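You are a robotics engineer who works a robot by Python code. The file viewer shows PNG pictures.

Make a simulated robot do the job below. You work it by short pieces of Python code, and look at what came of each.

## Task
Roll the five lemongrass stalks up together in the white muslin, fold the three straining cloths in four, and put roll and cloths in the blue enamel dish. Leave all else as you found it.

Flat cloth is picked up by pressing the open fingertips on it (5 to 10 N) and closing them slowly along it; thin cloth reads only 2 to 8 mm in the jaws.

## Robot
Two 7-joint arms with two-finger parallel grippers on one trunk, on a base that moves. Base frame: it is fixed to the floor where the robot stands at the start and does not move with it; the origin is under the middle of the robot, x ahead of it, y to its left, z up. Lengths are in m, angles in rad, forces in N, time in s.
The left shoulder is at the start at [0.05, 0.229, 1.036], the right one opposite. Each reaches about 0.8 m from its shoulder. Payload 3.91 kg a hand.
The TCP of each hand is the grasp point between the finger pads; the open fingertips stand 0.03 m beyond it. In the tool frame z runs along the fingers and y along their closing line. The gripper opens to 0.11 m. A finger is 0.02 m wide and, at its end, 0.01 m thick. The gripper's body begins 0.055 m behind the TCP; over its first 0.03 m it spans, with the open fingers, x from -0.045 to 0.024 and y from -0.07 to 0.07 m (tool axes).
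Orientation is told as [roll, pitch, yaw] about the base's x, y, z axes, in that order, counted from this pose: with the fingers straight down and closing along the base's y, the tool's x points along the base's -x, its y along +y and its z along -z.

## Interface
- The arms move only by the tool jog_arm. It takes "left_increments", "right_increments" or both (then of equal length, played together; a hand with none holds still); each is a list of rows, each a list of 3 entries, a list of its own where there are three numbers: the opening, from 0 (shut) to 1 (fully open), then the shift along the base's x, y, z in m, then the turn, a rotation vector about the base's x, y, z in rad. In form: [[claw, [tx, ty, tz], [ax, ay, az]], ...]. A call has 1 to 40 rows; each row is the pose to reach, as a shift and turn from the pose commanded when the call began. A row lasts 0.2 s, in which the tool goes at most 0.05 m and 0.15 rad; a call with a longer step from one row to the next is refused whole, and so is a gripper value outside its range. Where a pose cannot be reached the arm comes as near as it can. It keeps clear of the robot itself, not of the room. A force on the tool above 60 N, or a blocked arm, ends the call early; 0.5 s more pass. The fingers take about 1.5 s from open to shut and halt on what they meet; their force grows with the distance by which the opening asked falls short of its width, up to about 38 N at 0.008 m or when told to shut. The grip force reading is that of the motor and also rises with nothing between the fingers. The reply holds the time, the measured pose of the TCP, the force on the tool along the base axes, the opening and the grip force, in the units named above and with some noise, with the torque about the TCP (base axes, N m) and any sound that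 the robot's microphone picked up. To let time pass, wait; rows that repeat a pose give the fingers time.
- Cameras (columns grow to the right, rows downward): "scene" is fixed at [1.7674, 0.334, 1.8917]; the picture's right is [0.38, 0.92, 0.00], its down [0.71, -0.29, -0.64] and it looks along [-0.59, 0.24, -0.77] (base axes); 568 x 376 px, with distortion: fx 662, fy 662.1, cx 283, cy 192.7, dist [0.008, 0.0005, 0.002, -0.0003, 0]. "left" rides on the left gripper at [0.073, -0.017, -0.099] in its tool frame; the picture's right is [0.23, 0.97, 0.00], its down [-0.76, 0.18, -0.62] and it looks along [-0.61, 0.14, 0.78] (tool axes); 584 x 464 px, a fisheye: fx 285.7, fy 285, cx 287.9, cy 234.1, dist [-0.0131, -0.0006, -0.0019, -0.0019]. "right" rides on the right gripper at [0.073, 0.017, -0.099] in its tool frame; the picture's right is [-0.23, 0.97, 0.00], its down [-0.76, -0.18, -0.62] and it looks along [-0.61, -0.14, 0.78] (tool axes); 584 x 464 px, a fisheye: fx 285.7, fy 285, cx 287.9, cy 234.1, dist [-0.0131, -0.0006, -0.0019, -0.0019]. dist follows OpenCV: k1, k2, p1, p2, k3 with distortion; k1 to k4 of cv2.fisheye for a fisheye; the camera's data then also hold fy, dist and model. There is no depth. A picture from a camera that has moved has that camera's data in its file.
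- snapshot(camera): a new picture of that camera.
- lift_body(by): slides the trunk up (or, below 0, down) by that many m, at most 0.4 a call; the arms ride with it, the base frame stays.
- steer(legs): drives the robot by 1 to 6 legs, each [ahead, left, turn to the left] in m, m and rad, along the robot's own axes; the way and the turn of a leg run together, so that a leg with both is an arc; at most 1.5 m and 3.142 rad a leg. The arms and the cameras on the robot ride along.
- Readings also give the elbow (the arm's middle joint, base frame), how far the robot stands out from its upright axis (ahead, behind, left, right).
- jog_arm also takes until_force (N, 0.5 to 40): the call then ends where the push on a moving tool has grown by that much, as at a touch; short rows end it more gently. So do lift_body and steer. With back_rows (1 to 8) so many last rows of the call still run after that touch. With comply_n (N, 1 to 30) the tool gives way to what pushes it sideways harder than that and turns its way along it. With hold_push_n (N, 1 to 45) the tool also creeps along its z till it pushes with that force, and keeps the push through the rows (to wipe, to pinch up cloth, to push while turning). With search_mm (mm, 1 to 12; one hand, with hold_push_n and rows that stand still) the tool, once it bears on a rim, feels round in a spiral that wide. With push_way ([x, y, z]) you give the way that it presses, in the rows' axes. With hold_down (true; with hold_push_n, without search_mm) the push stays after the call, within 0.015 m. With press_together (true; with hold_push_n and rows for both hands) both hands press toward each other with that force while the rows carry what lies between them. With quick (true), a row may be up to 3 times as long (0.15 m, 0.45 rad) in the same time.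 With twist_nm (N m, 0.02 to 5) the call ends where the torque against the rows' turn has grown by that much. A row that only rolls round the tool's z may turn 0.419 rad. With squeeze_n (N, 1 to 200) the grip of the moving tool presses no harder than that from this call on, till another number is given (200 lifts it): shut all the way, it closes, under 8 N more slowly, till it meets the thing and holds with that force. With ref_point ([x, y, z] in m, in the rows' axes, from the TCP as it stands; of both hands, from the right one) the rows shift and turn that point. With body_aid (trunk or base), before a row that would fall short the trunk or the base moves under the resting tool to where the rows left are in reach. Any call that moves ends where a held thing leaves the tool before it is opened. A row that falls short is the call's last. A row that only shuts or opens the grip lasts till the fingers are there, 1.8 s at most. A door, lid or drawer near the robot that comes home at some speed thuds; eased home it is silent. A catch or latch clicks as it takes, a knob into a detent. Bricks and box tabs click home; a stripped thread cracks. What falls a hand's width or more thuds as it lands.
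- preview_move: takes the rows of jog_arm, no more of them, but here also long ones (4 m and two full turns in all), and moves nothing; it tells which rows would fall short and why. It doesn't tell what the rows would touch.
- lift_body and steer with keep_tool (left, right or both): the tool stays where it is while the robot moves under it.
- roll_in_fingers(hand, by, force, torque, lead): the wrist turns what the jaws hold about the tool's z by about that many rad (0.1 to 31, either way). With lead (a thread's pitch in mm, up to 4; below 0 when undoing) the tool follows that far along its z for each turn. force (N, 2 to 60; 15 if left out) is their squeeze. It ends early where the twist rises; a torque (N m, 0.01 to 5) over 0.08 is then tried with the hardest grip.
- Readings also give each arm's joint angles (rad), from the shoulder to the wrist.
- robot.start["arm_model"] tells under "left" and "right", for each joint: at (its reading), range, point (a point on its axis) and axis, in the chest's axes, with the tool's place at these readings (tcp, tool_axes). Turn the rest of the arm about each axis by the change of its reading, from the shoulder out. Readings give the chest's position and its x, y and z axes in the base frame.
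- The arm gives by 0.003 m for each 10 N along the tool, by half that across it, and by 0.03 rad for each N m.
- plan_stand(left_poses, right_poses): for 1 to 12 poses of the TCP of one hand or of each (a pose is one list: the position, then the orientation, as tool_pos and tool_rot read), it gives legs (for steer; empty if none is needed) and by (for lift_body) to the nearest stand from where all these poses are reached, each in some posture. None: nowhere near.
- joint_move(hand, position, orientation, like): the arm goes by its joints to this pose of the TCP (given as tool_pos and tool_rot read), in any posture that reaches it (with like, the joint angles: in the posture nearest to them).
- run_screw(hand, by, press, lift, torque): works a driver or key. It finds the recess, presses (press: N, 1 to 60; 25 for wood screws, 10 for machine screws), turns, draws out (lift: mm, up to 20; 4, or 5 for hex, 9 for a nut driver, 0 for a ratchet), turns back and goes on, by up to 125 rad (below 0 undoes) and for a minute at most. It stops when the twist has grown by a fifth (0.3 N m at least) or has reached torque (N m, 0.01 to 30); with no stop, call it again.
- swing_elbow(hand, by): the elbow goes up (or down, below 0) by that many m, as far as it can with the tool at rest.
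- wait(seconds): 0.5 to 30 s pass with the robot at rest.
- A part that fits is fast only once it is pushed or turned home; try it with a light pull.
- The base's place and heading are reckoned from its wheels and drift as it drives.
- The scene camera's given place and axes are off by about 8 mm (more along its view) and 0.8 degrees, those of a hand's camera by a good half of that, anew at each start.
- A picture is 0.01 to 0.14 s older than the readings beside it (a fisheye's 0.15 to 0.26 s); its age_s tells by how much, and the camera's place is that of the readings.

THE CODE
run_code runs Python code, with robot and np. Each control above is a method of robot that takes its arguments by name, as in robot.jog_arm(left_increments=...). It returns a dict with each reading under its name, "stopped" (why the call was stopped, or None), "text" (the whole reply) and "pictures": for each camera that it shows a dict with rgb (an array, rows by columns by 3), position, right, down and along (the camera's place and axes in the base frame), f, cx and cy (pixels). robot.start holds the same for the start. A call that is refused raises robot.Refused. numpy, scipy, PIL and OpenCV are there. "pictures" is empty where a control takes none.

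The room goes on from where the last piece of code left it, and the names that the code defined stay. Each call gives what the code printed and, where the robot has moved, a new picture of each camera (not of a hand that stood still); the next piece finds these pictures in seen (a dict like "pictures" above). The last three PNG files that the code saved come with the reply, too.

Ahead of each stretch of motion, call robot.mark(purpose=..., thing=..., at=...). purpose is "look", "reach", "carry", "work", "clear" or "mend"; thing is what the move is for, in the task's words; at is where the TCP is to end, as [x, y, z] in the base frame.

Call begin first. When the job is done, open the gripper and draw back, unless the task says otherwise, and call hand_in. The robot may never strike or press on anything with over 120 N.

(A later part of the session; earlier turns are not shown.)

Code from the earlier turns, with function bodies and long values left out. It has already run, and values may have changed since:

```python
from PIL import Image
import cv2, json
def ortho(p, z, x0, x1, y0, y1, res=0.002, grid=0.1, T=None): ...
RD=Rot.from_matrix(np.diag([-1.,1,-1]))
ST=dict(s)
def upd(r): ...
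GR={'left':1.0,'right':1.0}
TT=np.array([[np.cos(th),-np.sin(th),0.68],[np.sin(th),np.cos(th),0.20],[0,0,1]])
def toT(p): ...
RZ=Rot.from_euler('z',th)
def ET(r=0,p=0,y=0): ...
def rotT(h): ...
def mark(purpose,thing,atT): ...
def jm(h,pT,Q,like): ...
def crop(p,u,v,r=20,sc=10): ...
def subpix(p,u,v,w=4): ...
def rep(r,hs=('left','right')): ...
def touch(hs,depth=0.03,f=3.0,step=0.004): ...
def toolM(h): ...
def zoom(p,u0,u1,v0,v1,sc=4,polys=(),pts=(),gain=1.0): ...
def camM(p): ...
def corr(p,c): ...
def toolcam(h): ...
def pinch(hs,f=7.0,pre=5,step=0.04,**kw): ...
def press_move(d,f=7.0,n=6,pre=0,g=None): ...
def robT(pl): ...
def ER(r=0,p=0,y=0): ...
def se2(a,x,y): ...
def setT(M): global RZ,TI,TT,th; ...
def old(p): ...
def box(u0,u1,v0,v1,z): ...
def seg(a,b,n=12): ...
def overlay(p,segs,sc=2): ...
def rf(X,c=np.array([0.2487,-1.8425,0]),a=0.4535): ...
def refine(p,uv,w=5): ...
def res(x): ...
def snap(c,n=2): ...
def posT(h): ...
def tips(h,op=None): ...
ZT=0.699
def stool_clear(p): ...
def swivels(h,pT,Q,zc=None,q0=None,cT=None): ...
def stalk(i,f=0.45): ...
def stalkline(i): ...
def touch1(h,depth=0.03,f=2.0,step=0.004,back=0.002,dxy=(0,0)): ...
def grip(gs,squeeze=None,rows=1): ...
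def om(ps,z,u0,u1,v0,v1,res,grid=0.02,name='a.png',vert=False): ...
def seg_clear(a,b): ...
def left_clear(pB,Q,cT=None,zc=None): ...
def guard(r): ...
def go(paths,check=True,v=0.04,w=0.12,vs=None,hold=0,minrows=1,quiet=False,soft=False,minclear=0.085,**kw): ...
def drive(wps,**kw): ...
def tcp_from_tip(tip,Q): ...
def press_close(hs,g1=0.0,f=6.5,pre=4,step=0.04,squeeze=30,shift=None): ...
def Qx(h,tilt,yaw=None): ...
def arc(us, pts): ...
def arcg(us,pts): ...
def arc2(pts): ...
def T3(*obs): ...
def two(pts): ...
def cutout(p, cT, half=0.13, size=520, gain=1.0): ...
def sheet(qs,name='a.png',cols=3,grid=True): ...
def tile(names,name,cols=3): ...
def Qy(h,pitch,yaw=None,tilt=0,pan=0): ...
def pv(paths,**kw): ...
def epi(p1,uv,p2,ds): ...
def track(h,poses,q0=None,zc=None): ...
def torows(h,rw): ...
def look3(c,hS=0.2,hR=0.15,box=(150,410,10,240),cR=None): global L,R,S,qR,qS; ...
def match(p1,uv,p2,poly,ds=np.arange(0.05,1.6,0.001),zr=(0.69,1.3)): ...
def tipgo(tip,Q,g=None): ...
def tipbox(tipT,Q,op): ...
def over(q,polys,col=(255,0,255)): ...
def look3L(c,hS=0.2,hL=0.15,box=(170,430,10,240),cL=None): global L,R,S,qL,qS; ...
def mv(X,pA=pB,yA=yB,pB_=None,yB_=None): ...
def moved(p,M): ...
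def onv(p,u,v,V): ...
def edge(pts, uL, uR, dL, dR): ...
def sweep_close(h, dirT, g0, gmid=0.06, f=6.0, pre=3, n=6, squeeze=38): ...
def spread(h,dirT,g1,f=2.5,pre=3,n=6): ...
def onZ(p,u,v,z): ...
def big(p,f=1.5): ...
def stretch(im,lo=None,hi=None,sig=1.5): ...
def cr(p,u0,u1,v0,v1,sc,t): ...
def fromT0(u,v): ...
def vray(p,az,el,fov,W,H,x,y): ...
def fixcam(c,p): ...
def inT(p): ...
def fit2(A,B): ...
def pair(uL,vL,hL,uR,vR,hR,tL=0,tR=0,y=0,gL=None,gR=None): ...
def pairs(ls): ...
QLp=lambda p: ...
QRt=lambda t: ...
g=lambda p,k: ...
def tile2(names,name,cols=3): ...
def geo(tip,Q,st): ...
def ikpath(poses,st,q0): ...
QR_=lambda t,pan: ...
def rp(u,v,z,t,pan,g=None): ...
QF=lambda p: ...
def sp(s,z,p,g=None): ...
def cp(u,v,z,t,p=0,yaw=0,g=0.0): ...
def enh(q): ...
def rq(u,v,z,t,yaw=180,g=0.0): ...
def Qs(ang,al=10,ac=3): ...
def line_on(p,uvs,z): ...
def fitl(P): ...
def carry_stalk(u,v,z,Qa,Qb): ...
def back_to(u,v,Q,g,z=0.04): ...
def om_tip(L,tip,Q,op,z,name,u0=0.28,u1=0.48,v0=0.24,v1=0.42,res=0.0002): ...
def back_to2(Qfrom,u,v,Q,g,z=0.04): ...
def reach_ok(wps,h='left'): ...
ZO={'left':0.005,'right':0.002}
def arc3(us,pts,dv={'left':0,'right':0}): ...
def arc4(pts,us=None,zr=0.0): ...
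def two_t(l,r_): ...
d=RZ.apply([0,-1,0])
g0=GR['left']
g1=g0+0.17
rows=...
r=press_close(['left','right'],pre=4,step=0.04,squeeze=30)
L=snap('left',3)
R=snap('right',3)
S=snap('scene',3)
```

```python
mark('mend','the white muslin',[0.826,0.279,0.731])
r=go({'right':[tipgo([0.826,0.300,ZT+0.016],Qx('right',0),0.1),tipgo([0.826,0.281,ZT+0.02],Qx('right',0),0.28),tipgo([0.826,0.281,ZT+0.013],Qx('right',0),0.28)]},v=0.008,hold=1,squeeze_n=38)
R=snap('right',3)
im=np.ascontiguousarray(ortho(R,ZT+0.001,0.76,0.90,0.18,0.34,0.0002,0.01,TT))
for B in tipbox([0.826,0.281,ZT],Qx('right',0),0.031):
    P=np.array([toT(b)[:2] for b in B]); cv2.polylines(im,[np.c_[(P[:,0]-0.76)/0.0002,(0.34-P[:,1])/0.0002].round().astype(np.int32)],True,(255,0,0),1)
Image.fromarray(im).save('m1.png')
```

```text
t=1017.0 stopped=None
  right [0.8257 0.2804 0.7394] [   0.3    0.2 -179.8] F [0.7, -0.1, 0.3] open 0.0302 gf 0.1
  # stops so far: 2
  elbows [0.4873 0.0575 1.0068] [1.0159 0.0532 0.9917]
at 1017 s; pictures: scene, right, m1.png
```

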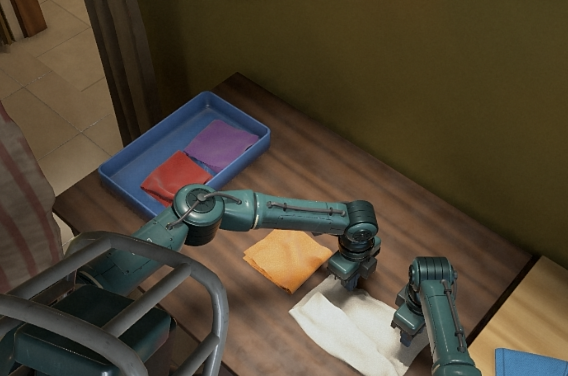

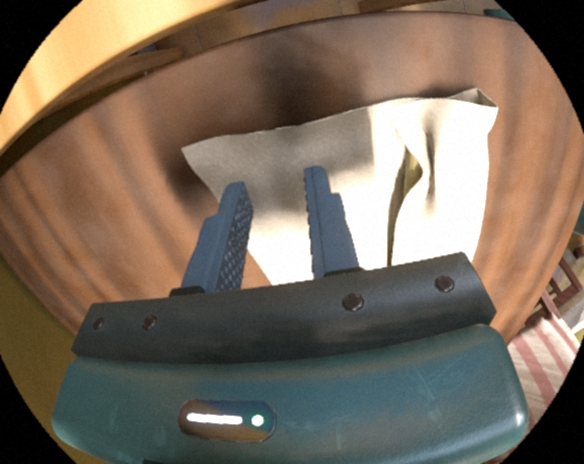

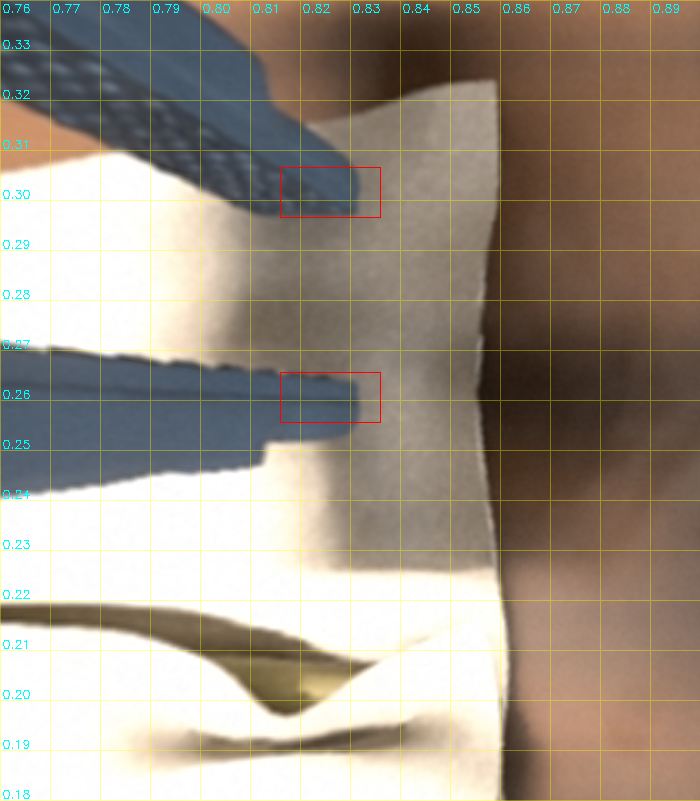

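```python
r=go({'right':[tipgo([0.824,0.291,ZT+0.0055],Qx('right',0),0.28)]},v=0.007,hold=1)
r=press_close(['right'],f=7.5,pre=4,step=0.035,squeeze=30)
L=snap('left',3);R=snap('right',3);S=snap('scene',3)
om([L,R,S],ZT+0.004,0.58,0.90,0.10,0.36,0.0005,0.02,'m1.png')
```

```text
t=1018.4 stopped=None
  right [0.8247 0.2918 0.7341] [  -0.1   -0.1 -179.8] F [0.5, -0.3, 0.0] open 0.0302 gf 0.1
  # stops so far: 2
  elbows [0.4873 0.0575 1.0068] [1.0037 0.0534 0.988 ]
t=1022.8 stopped=None
  right [0.8242 0.2925 0.7314] [  -0.4   -0.3 -179.9] F [0.3, 0.2, 6.3] open 0.0 gf 23.8
  # stops so far: 2
at 1023 s; pictures: scene, right, m1.png
```

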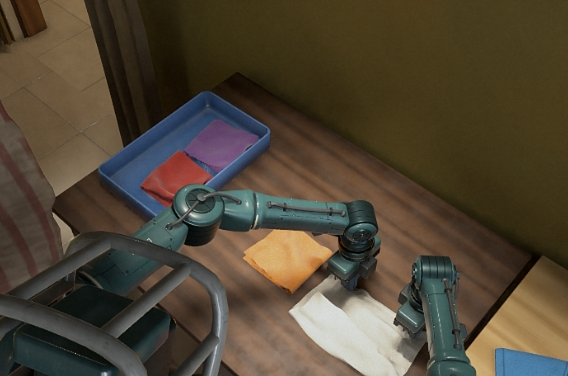

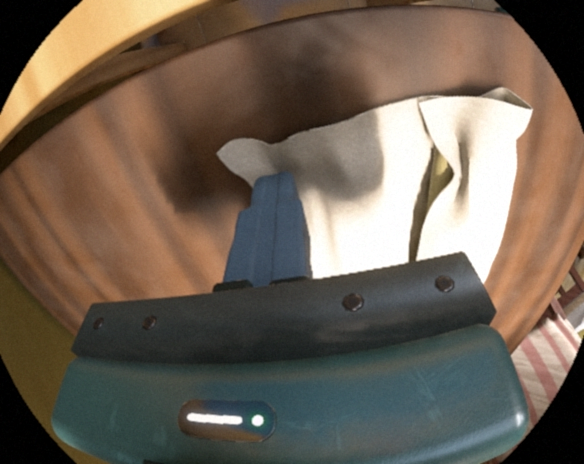

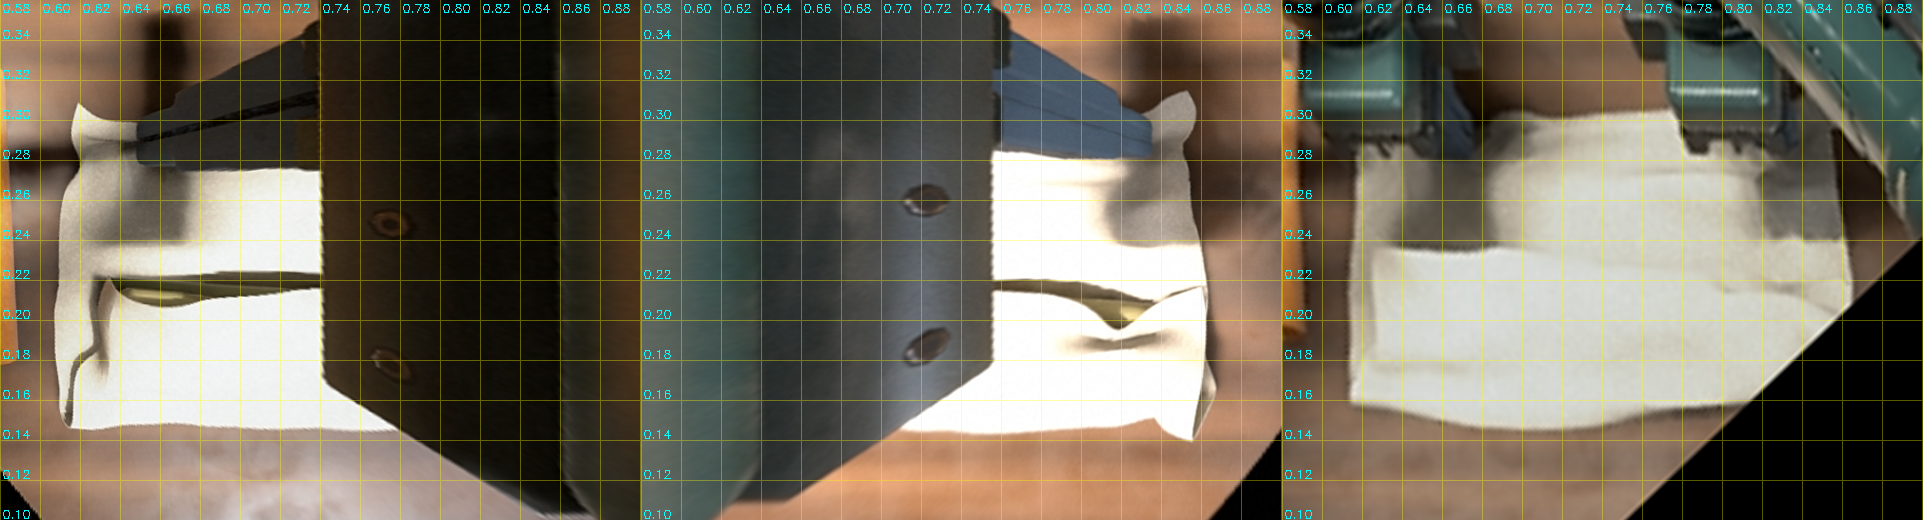

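```python
r=go({'right':[tipgo([0.824,0.289,ZT+0.016],Qx('right',0),0.0)]},v=0.008,hold=1)
R=snap('right',3)
Image.fromarray(zoom(R,190,510,60,300,4,gain=0.7)).save('m1.png')
```

```text
t=1023.6 stopped=None
  right [0.8246 0.2876 0.7417] [  0.1   0.  179.9] F [0.6, 0.0, 0.1] open 0.0 gf 23.2
  # stops so far: 2
  elbows [0.4875 0.0576 1.007 ] [1.0088 0.0534 0.9911]
at 1024 s; pictures: scene, right, m1.png
```

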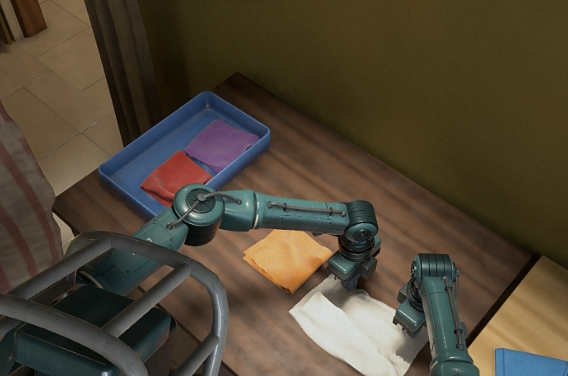

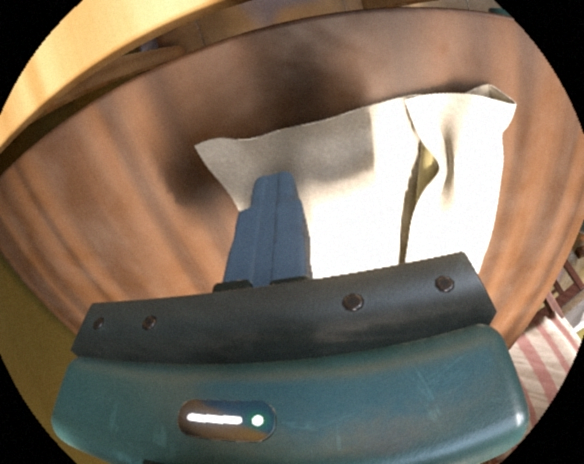

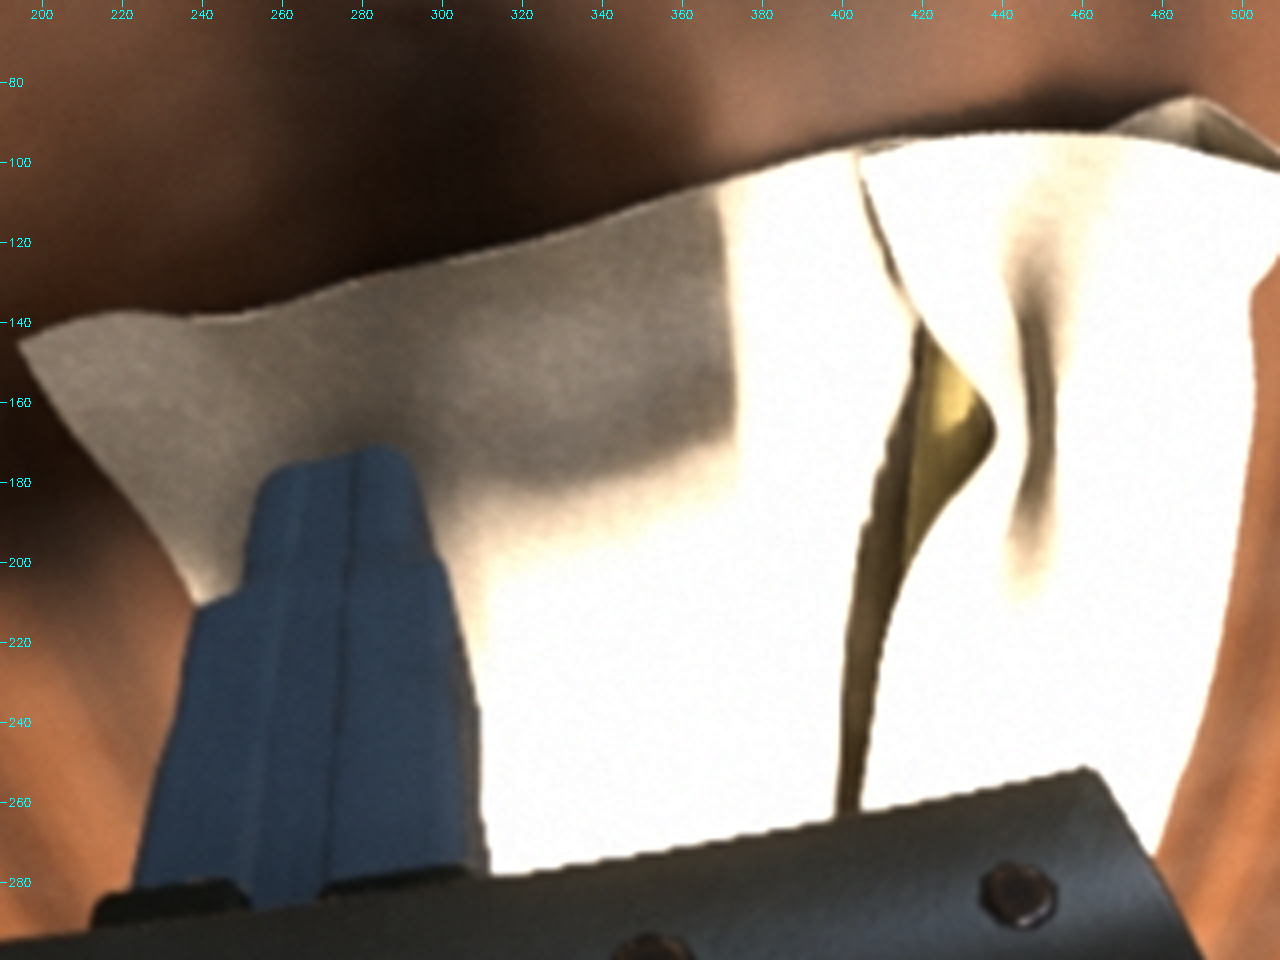

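```python
def ft(h,r=None):
    r=r or ST
    F=np.array(r[h+'_ft_force'],float); T=np.array(r[h+'_torque'],float)
    return RZ.inv().apply(F),RZ.inv().apply(T)
def cop(h,F0,T0,r=None):
    F,T=ft(h,r); F=F-F0; T=T-T0
    return dict(F=F.round(2),T=T.round(3),rv=round((T[0]-0.03*F[1])/F[2],4),ru=round(-(T[1]+0.03*F[0])/F[2],4))
r=go({'right':[tipgo([0.822,0.289,ZT+0.014],Qx('right',0.8),0.33),tipgo([0.821,0.289,ZT+0.007],Qx('right',0.8),0.33)]},v=0.004,hold=2)
F0,T0=ft('right'); print(F0,T0)
r=upd(robot.jog_arm(right_increments=[[0.33,[0,0,0],[0,0,0]]]*5,hold_push_n=7.5)); rep(r,['right'])
print(cop('right',F0,T0))
print(r['text'])
```

```text
t=1024.9 stopped=None
  right [0.8207 0.2891 0.7357] [  -0.4    0.4 -180. ] F [0.7, -0.4, 0.6] open 0.0361 gf 0.0
  # stops so far: 2
  elbows [0.4875 0.0576 1.007 ] [1.0028 0.054  0.9879]
[ 0.3333 -0.7341  0.6   ] [0.0932 0.0437 0.01  ]
t=1026.1 stopped=None
  right [0.8201 0.2893 0.7313] [  -0.5    0.4 -179.9] F [1.8, -0.6, 6.6] open 0.0361 gf 0.1
  # stops so far: 2
{'F': array([ 0.77, -0.81,  6.  ]), 'T': array([-0.018, -0.024,  0.   ]), 'rv': np.float64(0.0011), 'ru': np.float64(0.0002)}
clock: 1026.1
left_tool_pos: [0.7302, 0.6274, 0.735]
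left_tool_rot: [-0.007, 0.0, 0.63]
left_ft_force: [-0.2, 0.1, 7.9]
left_mean force: [-0.13, 0.21, 7.2]
left_torque: [0.03, 0.03, 0.05]
left_opening: 0.0011
left_finger_force: 37.8
left_joint angles: [1.436, 0.176, -1.806, 0.864, 1.646, -1.295, -0.871]
left_elbow: [0.7279, 0.3399, 1.0061]
right_tool_pos: [0.8671, 0.724, 0.7295]
right_tool_rot: [-0.009, 0.007, -2.515]
right_ft_force: [1.8, -0.6, 6.6]
right_mean force: [1.4, -0.52, 4.76]
right_torque: [0.05, 0.06, 0.01]
right_opening: 0.0361
right_finger_force: 0.1
right_joint angles: [1.358, 0.129, -1.646, 0.831, 1.473, -1.353, -0.852]
right_elbow: [1.1471, 0.637, 0.985]
right joints allow a turn about the tool's z of: [3.84, -2.094]
trunk travel left (down, up): [-0.272, 0.231]
robot x, y, heading: [1.1479, 0.2052, 2.192]
stands out: [0.64, 0.3, 0.33, 0.31]
chest position: [1.1507, 0.2043, 1.0521]
chest axes: [[-0.5827, 0.8127, 0.0016], [-0.8127, -0.5827, 0.0001], [0.001, -0.0012, 1.0]]
stops so far: 2
at 1026 s; pictures: scene, right
```

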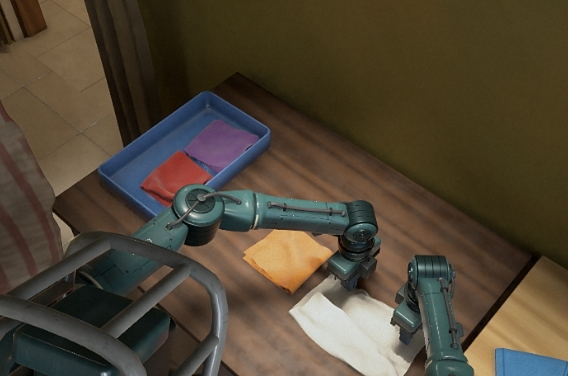

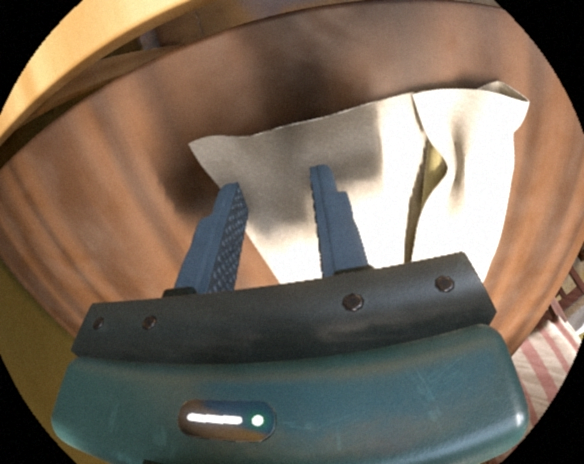

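```python
r=press_close(['right'],f=7.5,pre=1,step=0.04,squeeze=38)
L=snap('left',3);R=snap('right',3);S=snap('scene',3)
om([L,R,S],ZT+0.004,0.58,0.90,0.10,0.36,0.0005,0.02,'m1.png')
```

```text
t=1030.1 stopped=None
  right [0.8197 0.2897 0.7314] [  -0.7    0.1 -179.7] F [0.7, -0.3, 8.1] open 0.0022 gf 38.1
  # stops so far: 2
at 1030 s; pictures: scene, right, m1.png
```

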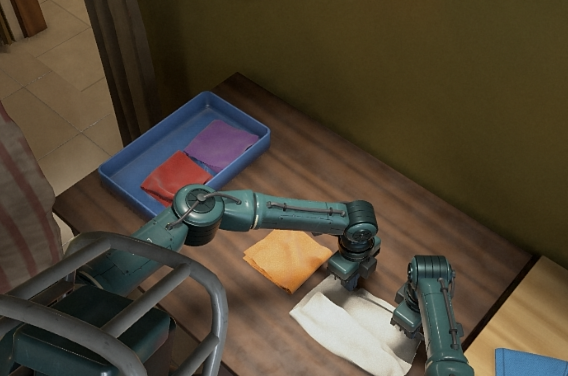

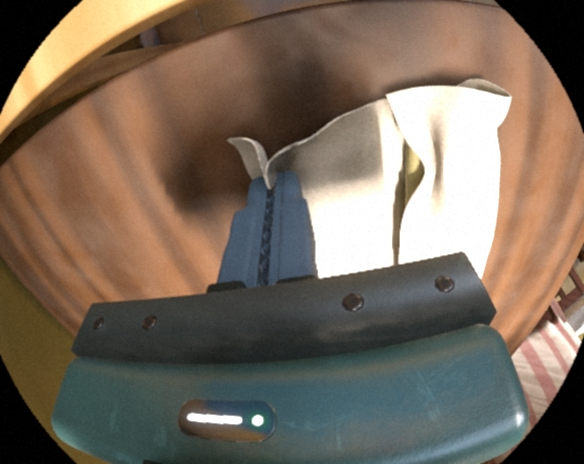

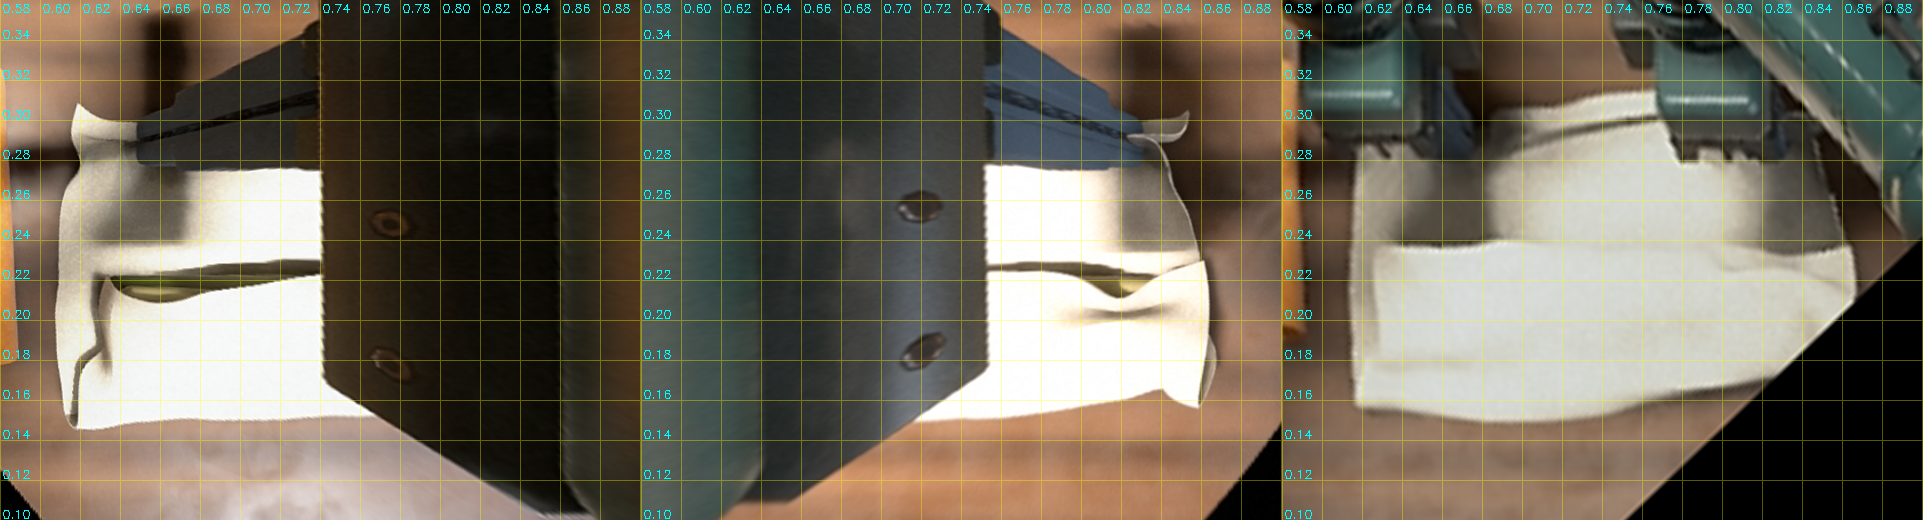

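```python
US={'left':0.6574,'right':0.820}; DV={'left':0.0,'right':0.0}
mark('work','the white muslin',[0.6574,0.15,0.75])
PL=[(0.287,0.012,0),(0.279,0.034,2),(0.259,0.057,6),(0.230,0.070,10),(0.200,0.068,14),(0.174,0.054,18),(0.161,0.037,21),(0.158,0.026,22)]
PR=[(0.288,0.012,0),(0.280,0.033,2),(0.261,0.055,6),(0.234,0.067,10),(0.206,0.065,14),(0.182,0.052,18),(0.170,0.037,21),(0.167,0.027,22)]
r=go(two_t([(US['left'],v,z+ZO['left'],t,None) for v,z,t in PL],[(US['right'],v,z+ZO['right'],t,None) for v,z,t in PR]),v=0.012,w=0.08,hold=1)
L=snap('left',3);R=snap('right',3);S=snap('scene',3)
om([L,R,S],ZT+0.006,0.58,0.90,0.08,0.30,0.0005,0.02,'m1.png')
Image.fromarray(np.hstack([zoom(L,160,480,20,300,3,gain=0.6),zoom(R,100,420,20,300,3,gain=0.6)])).save('m2.png')
```

```text
t=1034.3 stopped=None
  left [0.6578 0.1459 0.7534] [21.4 -0.1 -0.3] F [-0.3, 0.5, -0.7] open 0.0011 gf 38.1
  right [0.8208 0.1552 0.7518] [-21.8  -0.1 179.8] F [0.5, -0.8, 1.7] open 0.0022 gf 38.1
  # stops so far: 2
  elbows [0.383  0.0292 1.0441] [1.1119 0.0256 0.9979]
at 1034 s; pictures: scene, right, left, m1.png, m2.png
```

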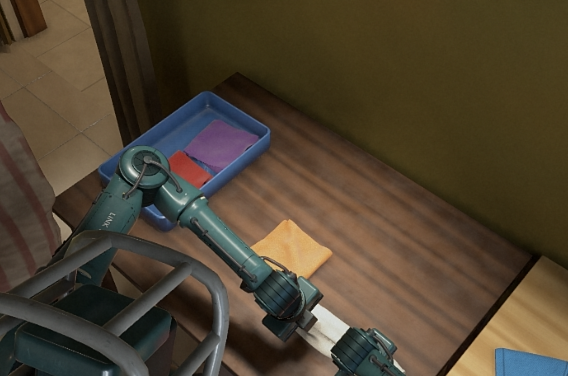

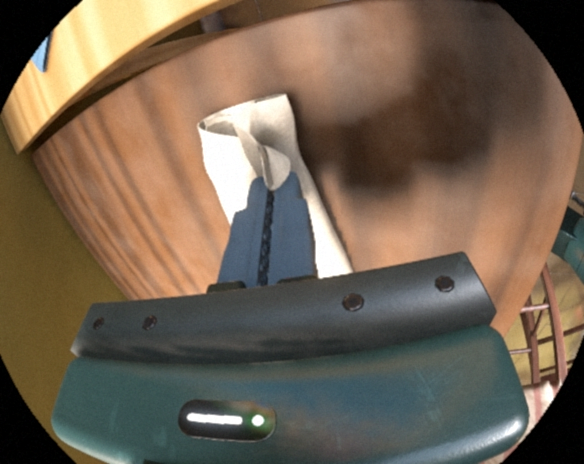

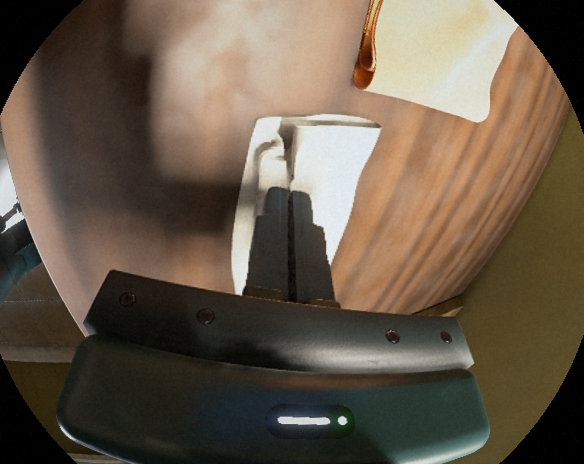

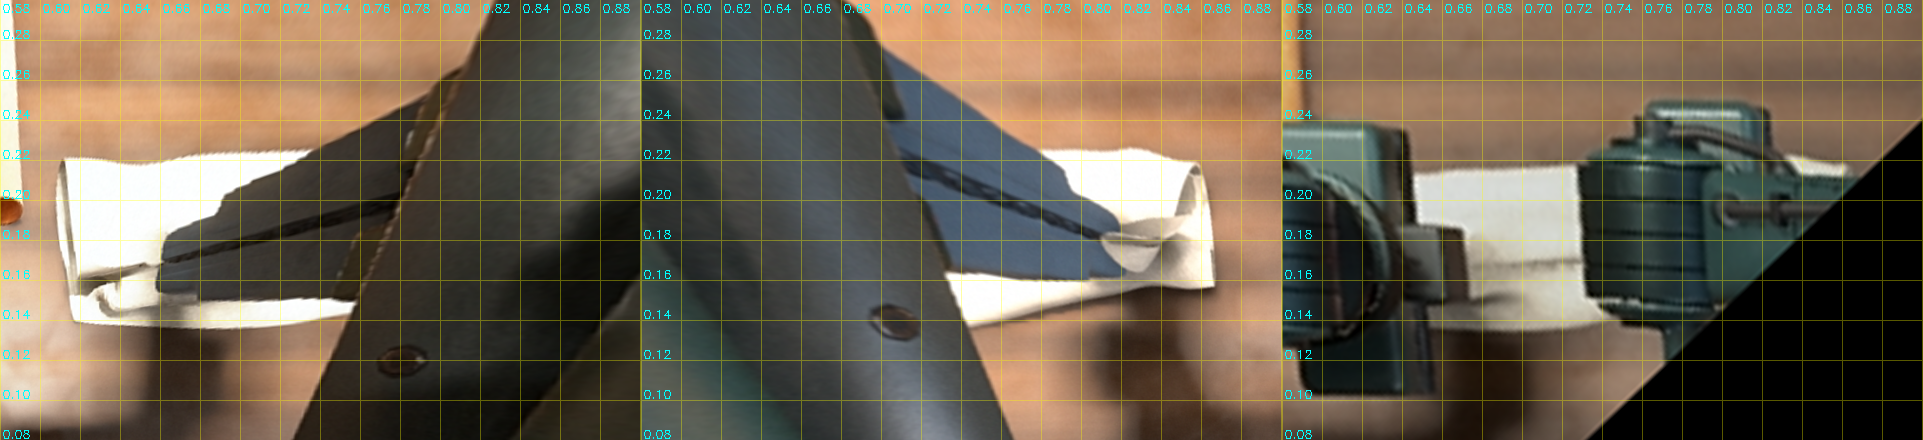

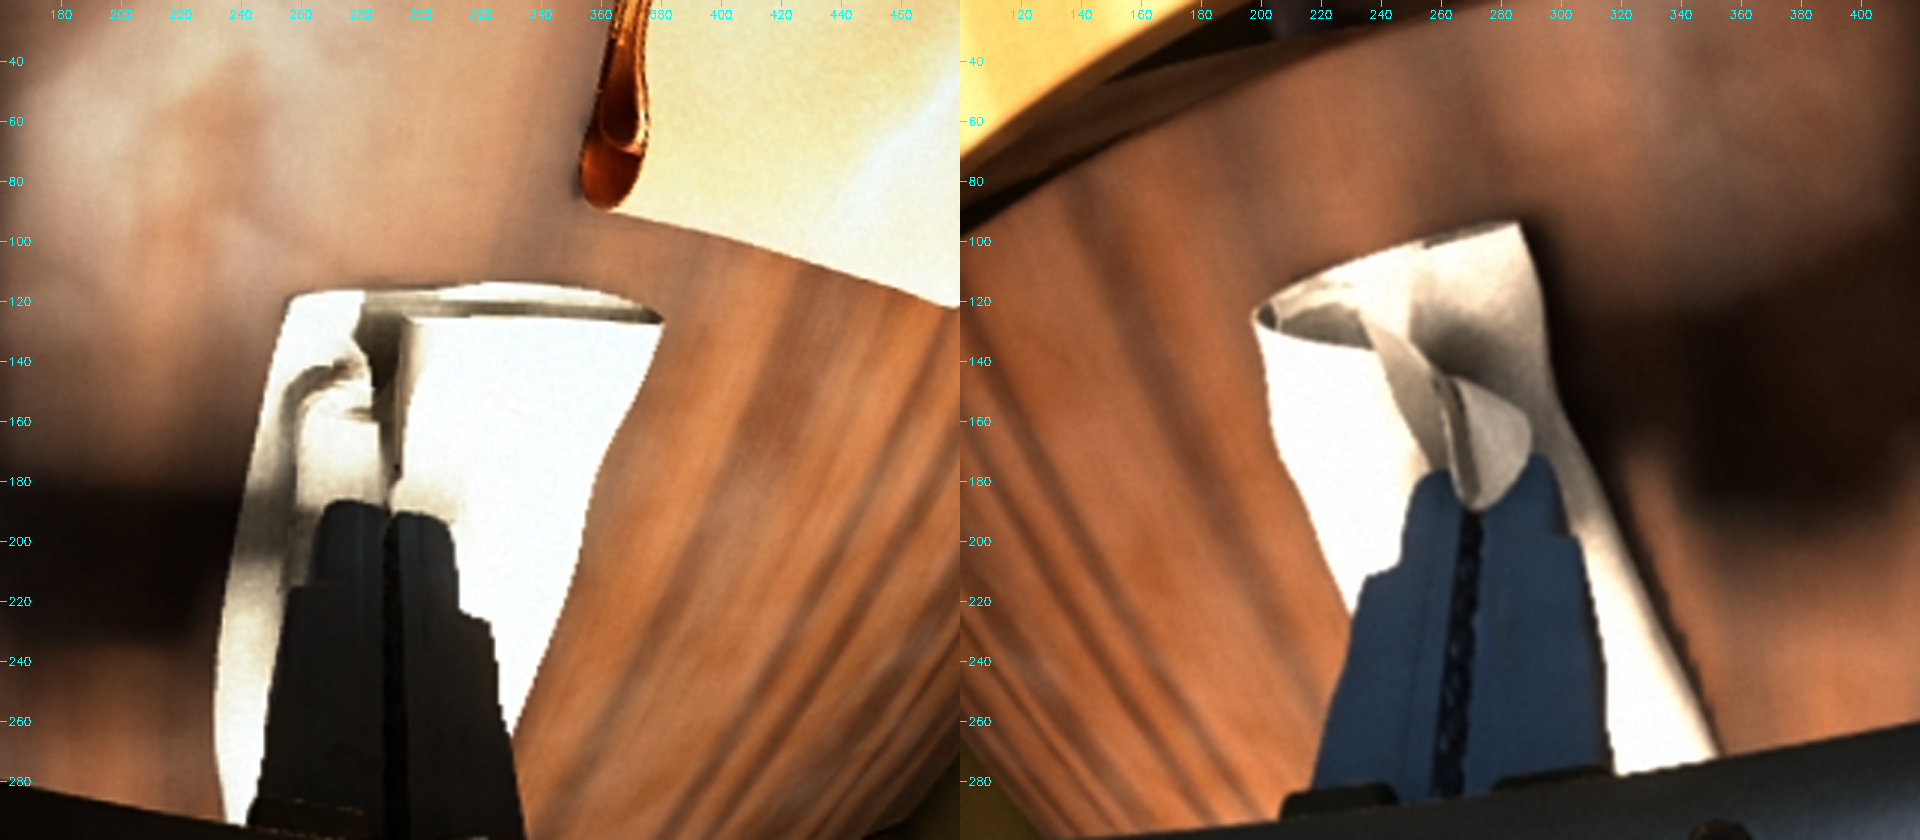

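```python
r=go(two_t([(US['left'],0.153,0.022+ZO['left'],22,None)],[(US['right'],0.162,0.023+ZO['right'],22,None)]),v=0.005)
r=grip({'left':0.12,'right':0.13})
PL=[(0.143,0.018,14,0.12),(0.131,0.011,5,0.12),(0.116,0.008,0,0.12),(0.104,0.010,0,0.12),(0.108,0.04,0,0.2)]
PR=[(0.152,0.019,14,0.13),(0.140,0.012,5,0.13),(0.120,0.007,0,0.13),(0.102,0.007,0,0.13),(0.10,0.04,0,0.2)]
P=two_t([(US['left'],v,z+ZO['left'],t,g) for v,z,t,g in PL],[(US['right'],v,z+ZO['right'],t,g) for v,z,t,g in PR])
P['left'].append(tipgo([0.725,0.128,ZT+0.06],Qx('left',0),0.3)); P['right'].append(tipgo([0.90,0.12,ZT+0.075],Qx('right',0),0.3))
r=go(P,vs=[0.007,0.007,0.008,0.008,0.014,0.025],w=0.08,hold=1,soft=True)
L=snap('left',3);R=snap('right',3);S=snap('scene',3)
om([L,R,S],ZT+0.006,0.58,0.90,0.08,0.30,0.0005,0.02,'m1.png')
Image.fromarray(np.hstack([zoom(L,160,480,0,300,3,gain=0.6),zoom(R,100,420,20,320,3,gain=0.6)])).save('m2.png')
```

```text
t=1035.6 stopped=None
  left [0.6565 0.1429 0.7533] [21.8  0.2 -0.3] F [-0.3, 0.4, -0.7] open 0.0011 gf 37.4
  right [0.8191 0.1503 0.7516] [-21.7   0.  179.8] F [0.8, -0.3, 0.7] open 0.0022 gf 38.1
  # stops so far: 2
  elbows [0.3821 0.0298 1.0442] [1.1112 0.0263 0.9971]
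t=1036.4 stopped=None
  left [0.6572 0.1424 0.7534] [21.7  0.2  0.3] F [-0.7, -0.1, -0.6] open 0.0132 gf 0.2
  right [0.8188 0.15   0.7514] [-22.1   0.3 179.8] F [1.0, -0.3, 0.8] open 0.014 gf 0.1
  # stops so far: 2
t=1040.8 stopped=None
  left [0.7254 0.128  0.7888] [ 0.4 -0.1 -0.1] F [-0.6, -0.1, -1.1] open 0.0316 gf 0.1
  right [0.9012 0.1201 0.8041] [  0.1  -0.5 179.9] F [0.8, -0.1, 0.7] open 0.0322 gf 0.2
  # stops so far: 2
  elbows [0.4431 0.0524 1.0539] [ 1.1772 -0.0103  1.0292]
at 1041 s; pictures: scene, right, left, m1.png, m2.png
```

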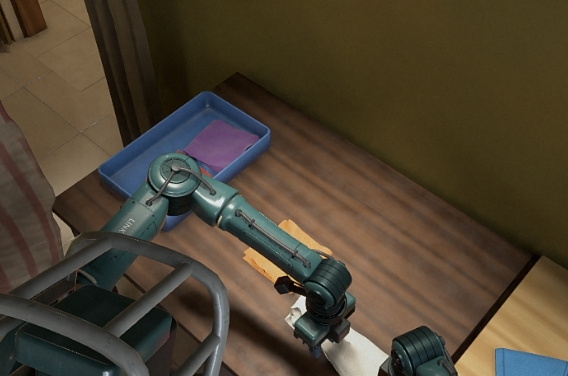

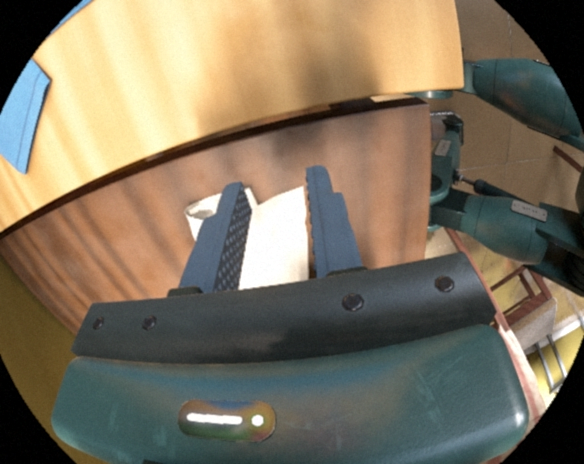

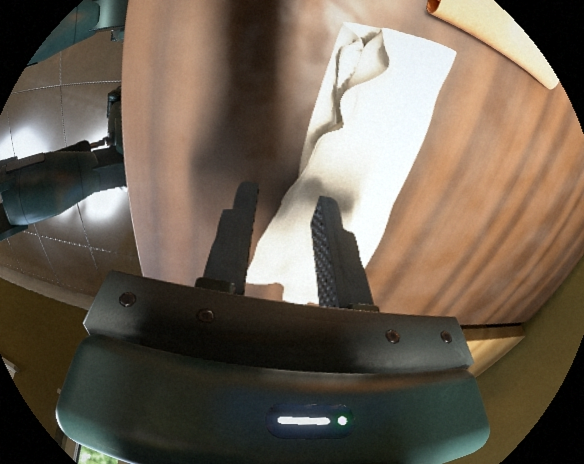

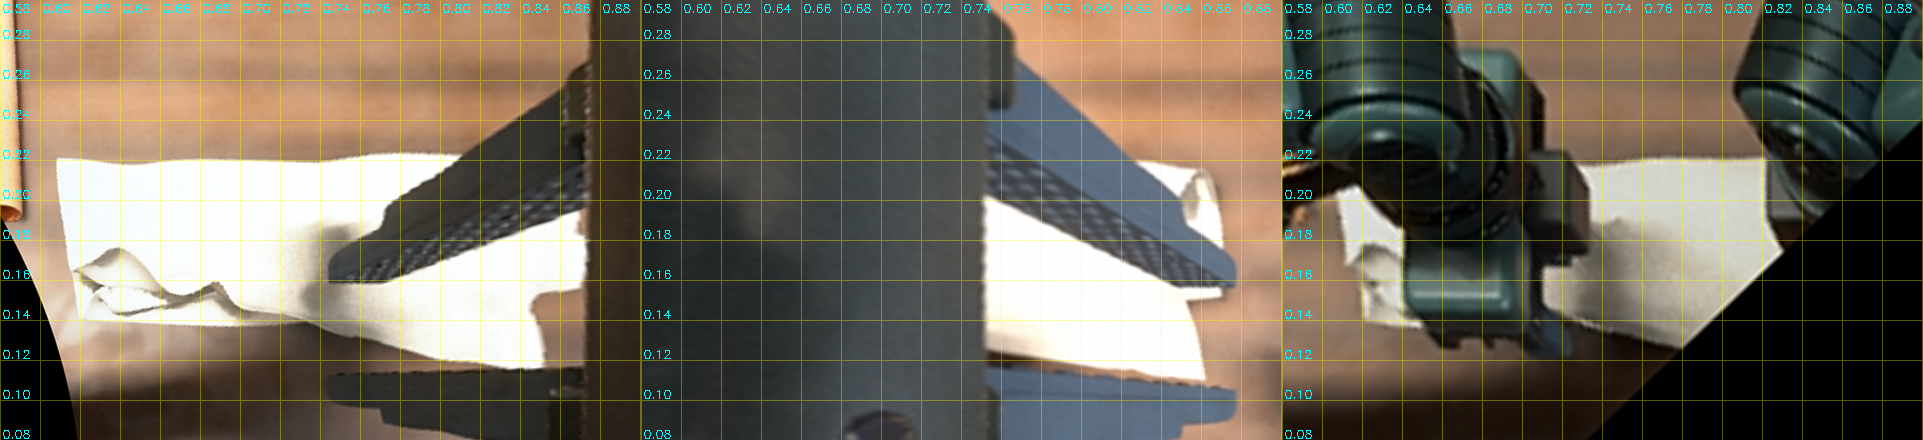

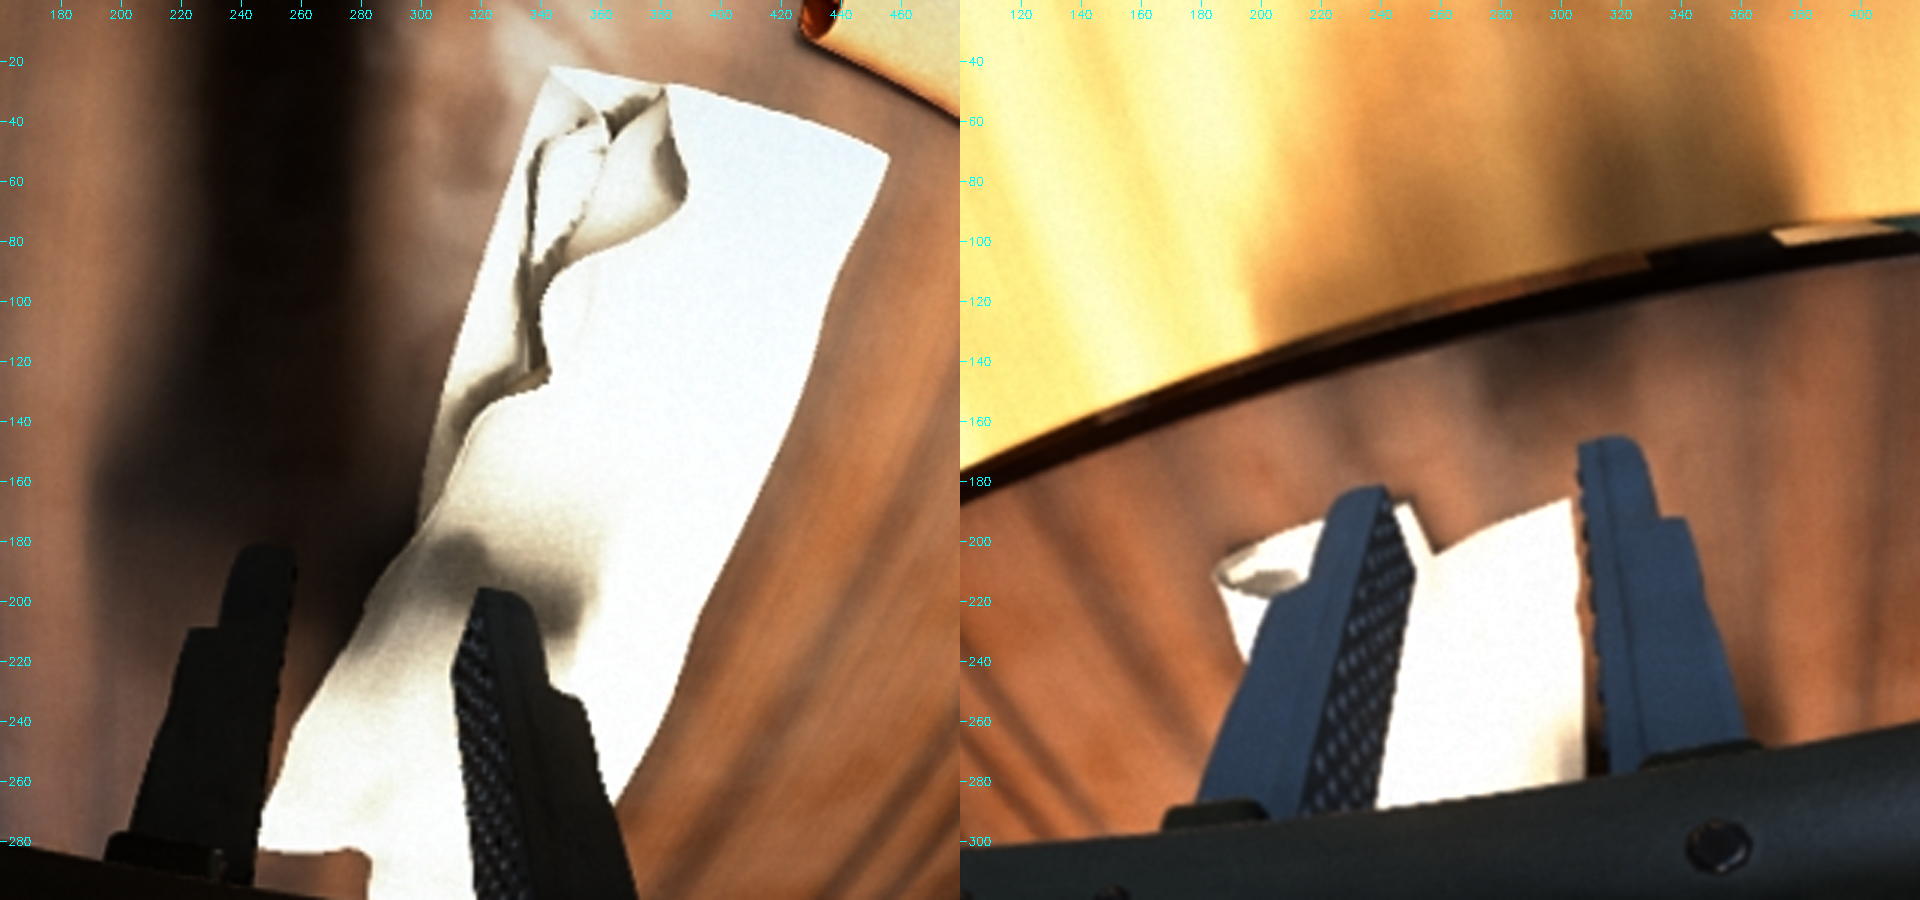

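```python
L=snap('left',6);S=snap('scene',6)
a=zoom(L,280,420,10,200,6,gain=0.35); b=zoom(S,280,400,280,376,9,gain=0.6)
Image.fromarray(a).save('m1.png'); Image.fromarray(b).save('m2.png')
```

```text
at 1041 s; pictures: m1.png, m2.png
```

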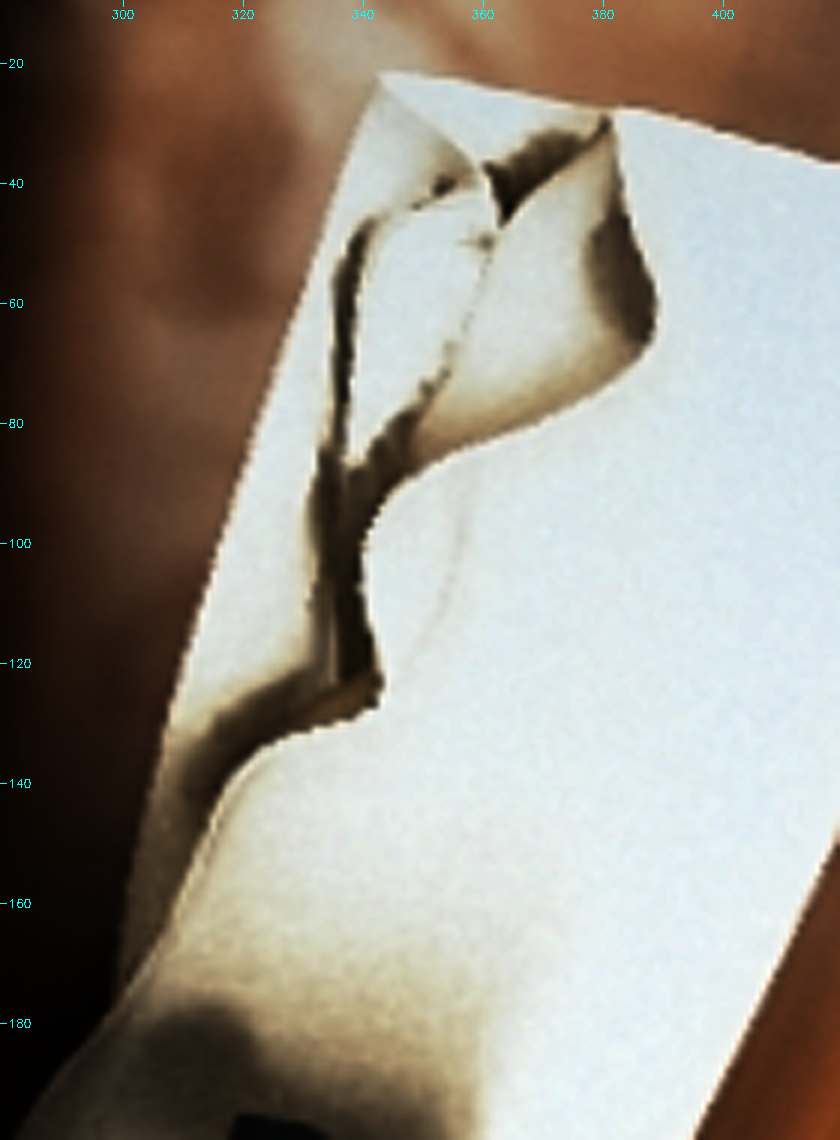

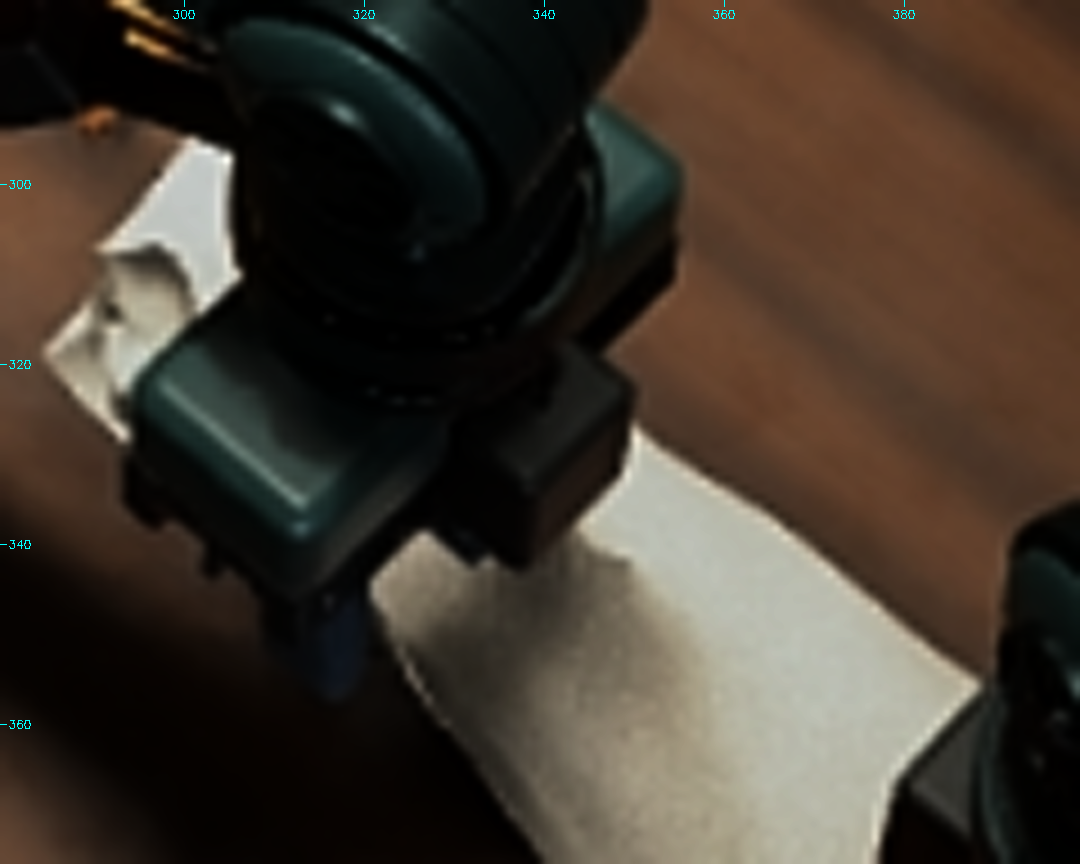

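```python
mark('reach','the muslin roll',[0.737,0.143,0.736])
Qp=Qx('left',3)
r=go({'left':[tipgo([0.737,0.1445,ZT+0.036],Qp,0.27),tipgo([0.737,0.1445,ZT+0.026],Qp,0.27)]},vs=[0.012,0.006],hold=2)
F0,T0=ft('left'); print(F0,T0)
L0=snap('left',2)
r=touch1('left',depth=0.022,f=2.5,step=0.0025,back=0)
print('tip',posT('left')+RZ.inv().apply((Qp*RD).as_matrix()[:,2])*0.03-[0,0,ZT]); print(cop('left',F0,T0))
L=snap('left',3)
Image.fromarray(np.hstack([zoom(L0,190,450,0,300,3,gain=0.6),zoom(L,190,450,0,300,3,gain=0.6)])).save('m1.png')
```

```text
t=1042.5 stopped=None
  left [0.7366 0.1429 0.7553] [ 2.9  0.  -0.2] F [-0.4, -0.5, -0.8] open 0.0286 gf 0.0
  # stops so far: 2
  elbows [0.4619 0.0561 1.039 ] [ 1.1765 -0.0111  1.0299]
[-0.617  -0.1711 -0.8   ] [ 0.0275 -0.0815  0.04  ]
t=1044.2 stopped=stopped in row 6 (left hand): the force on the tool changed by as much as was asked; the commanded pose now lies on the row's line, as far along as the tool got
  left [0.7368 0.143  0.7462] [ 3.   0.  -0.3] F [-0.6, -0.4, -0.6] open 0.0286 gf 0.1
  # stops so far: 2
  # stopped in row 6 (left hand): the force on the tool changed by as much as was asked; the commanded pose now lies on the row's line, as far along as the tool got
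tip [0.7368 0.1446 0.0172]
{'F': array([-0.1,  0.2,  0.2]), 'T': array([-0.028, -0.005, -0.01 ]), 'rv': np.float64(-0.1693), 'ru': np.float64(0.0381)}
at 1044 s; pictures: scene, left, m1.png
```

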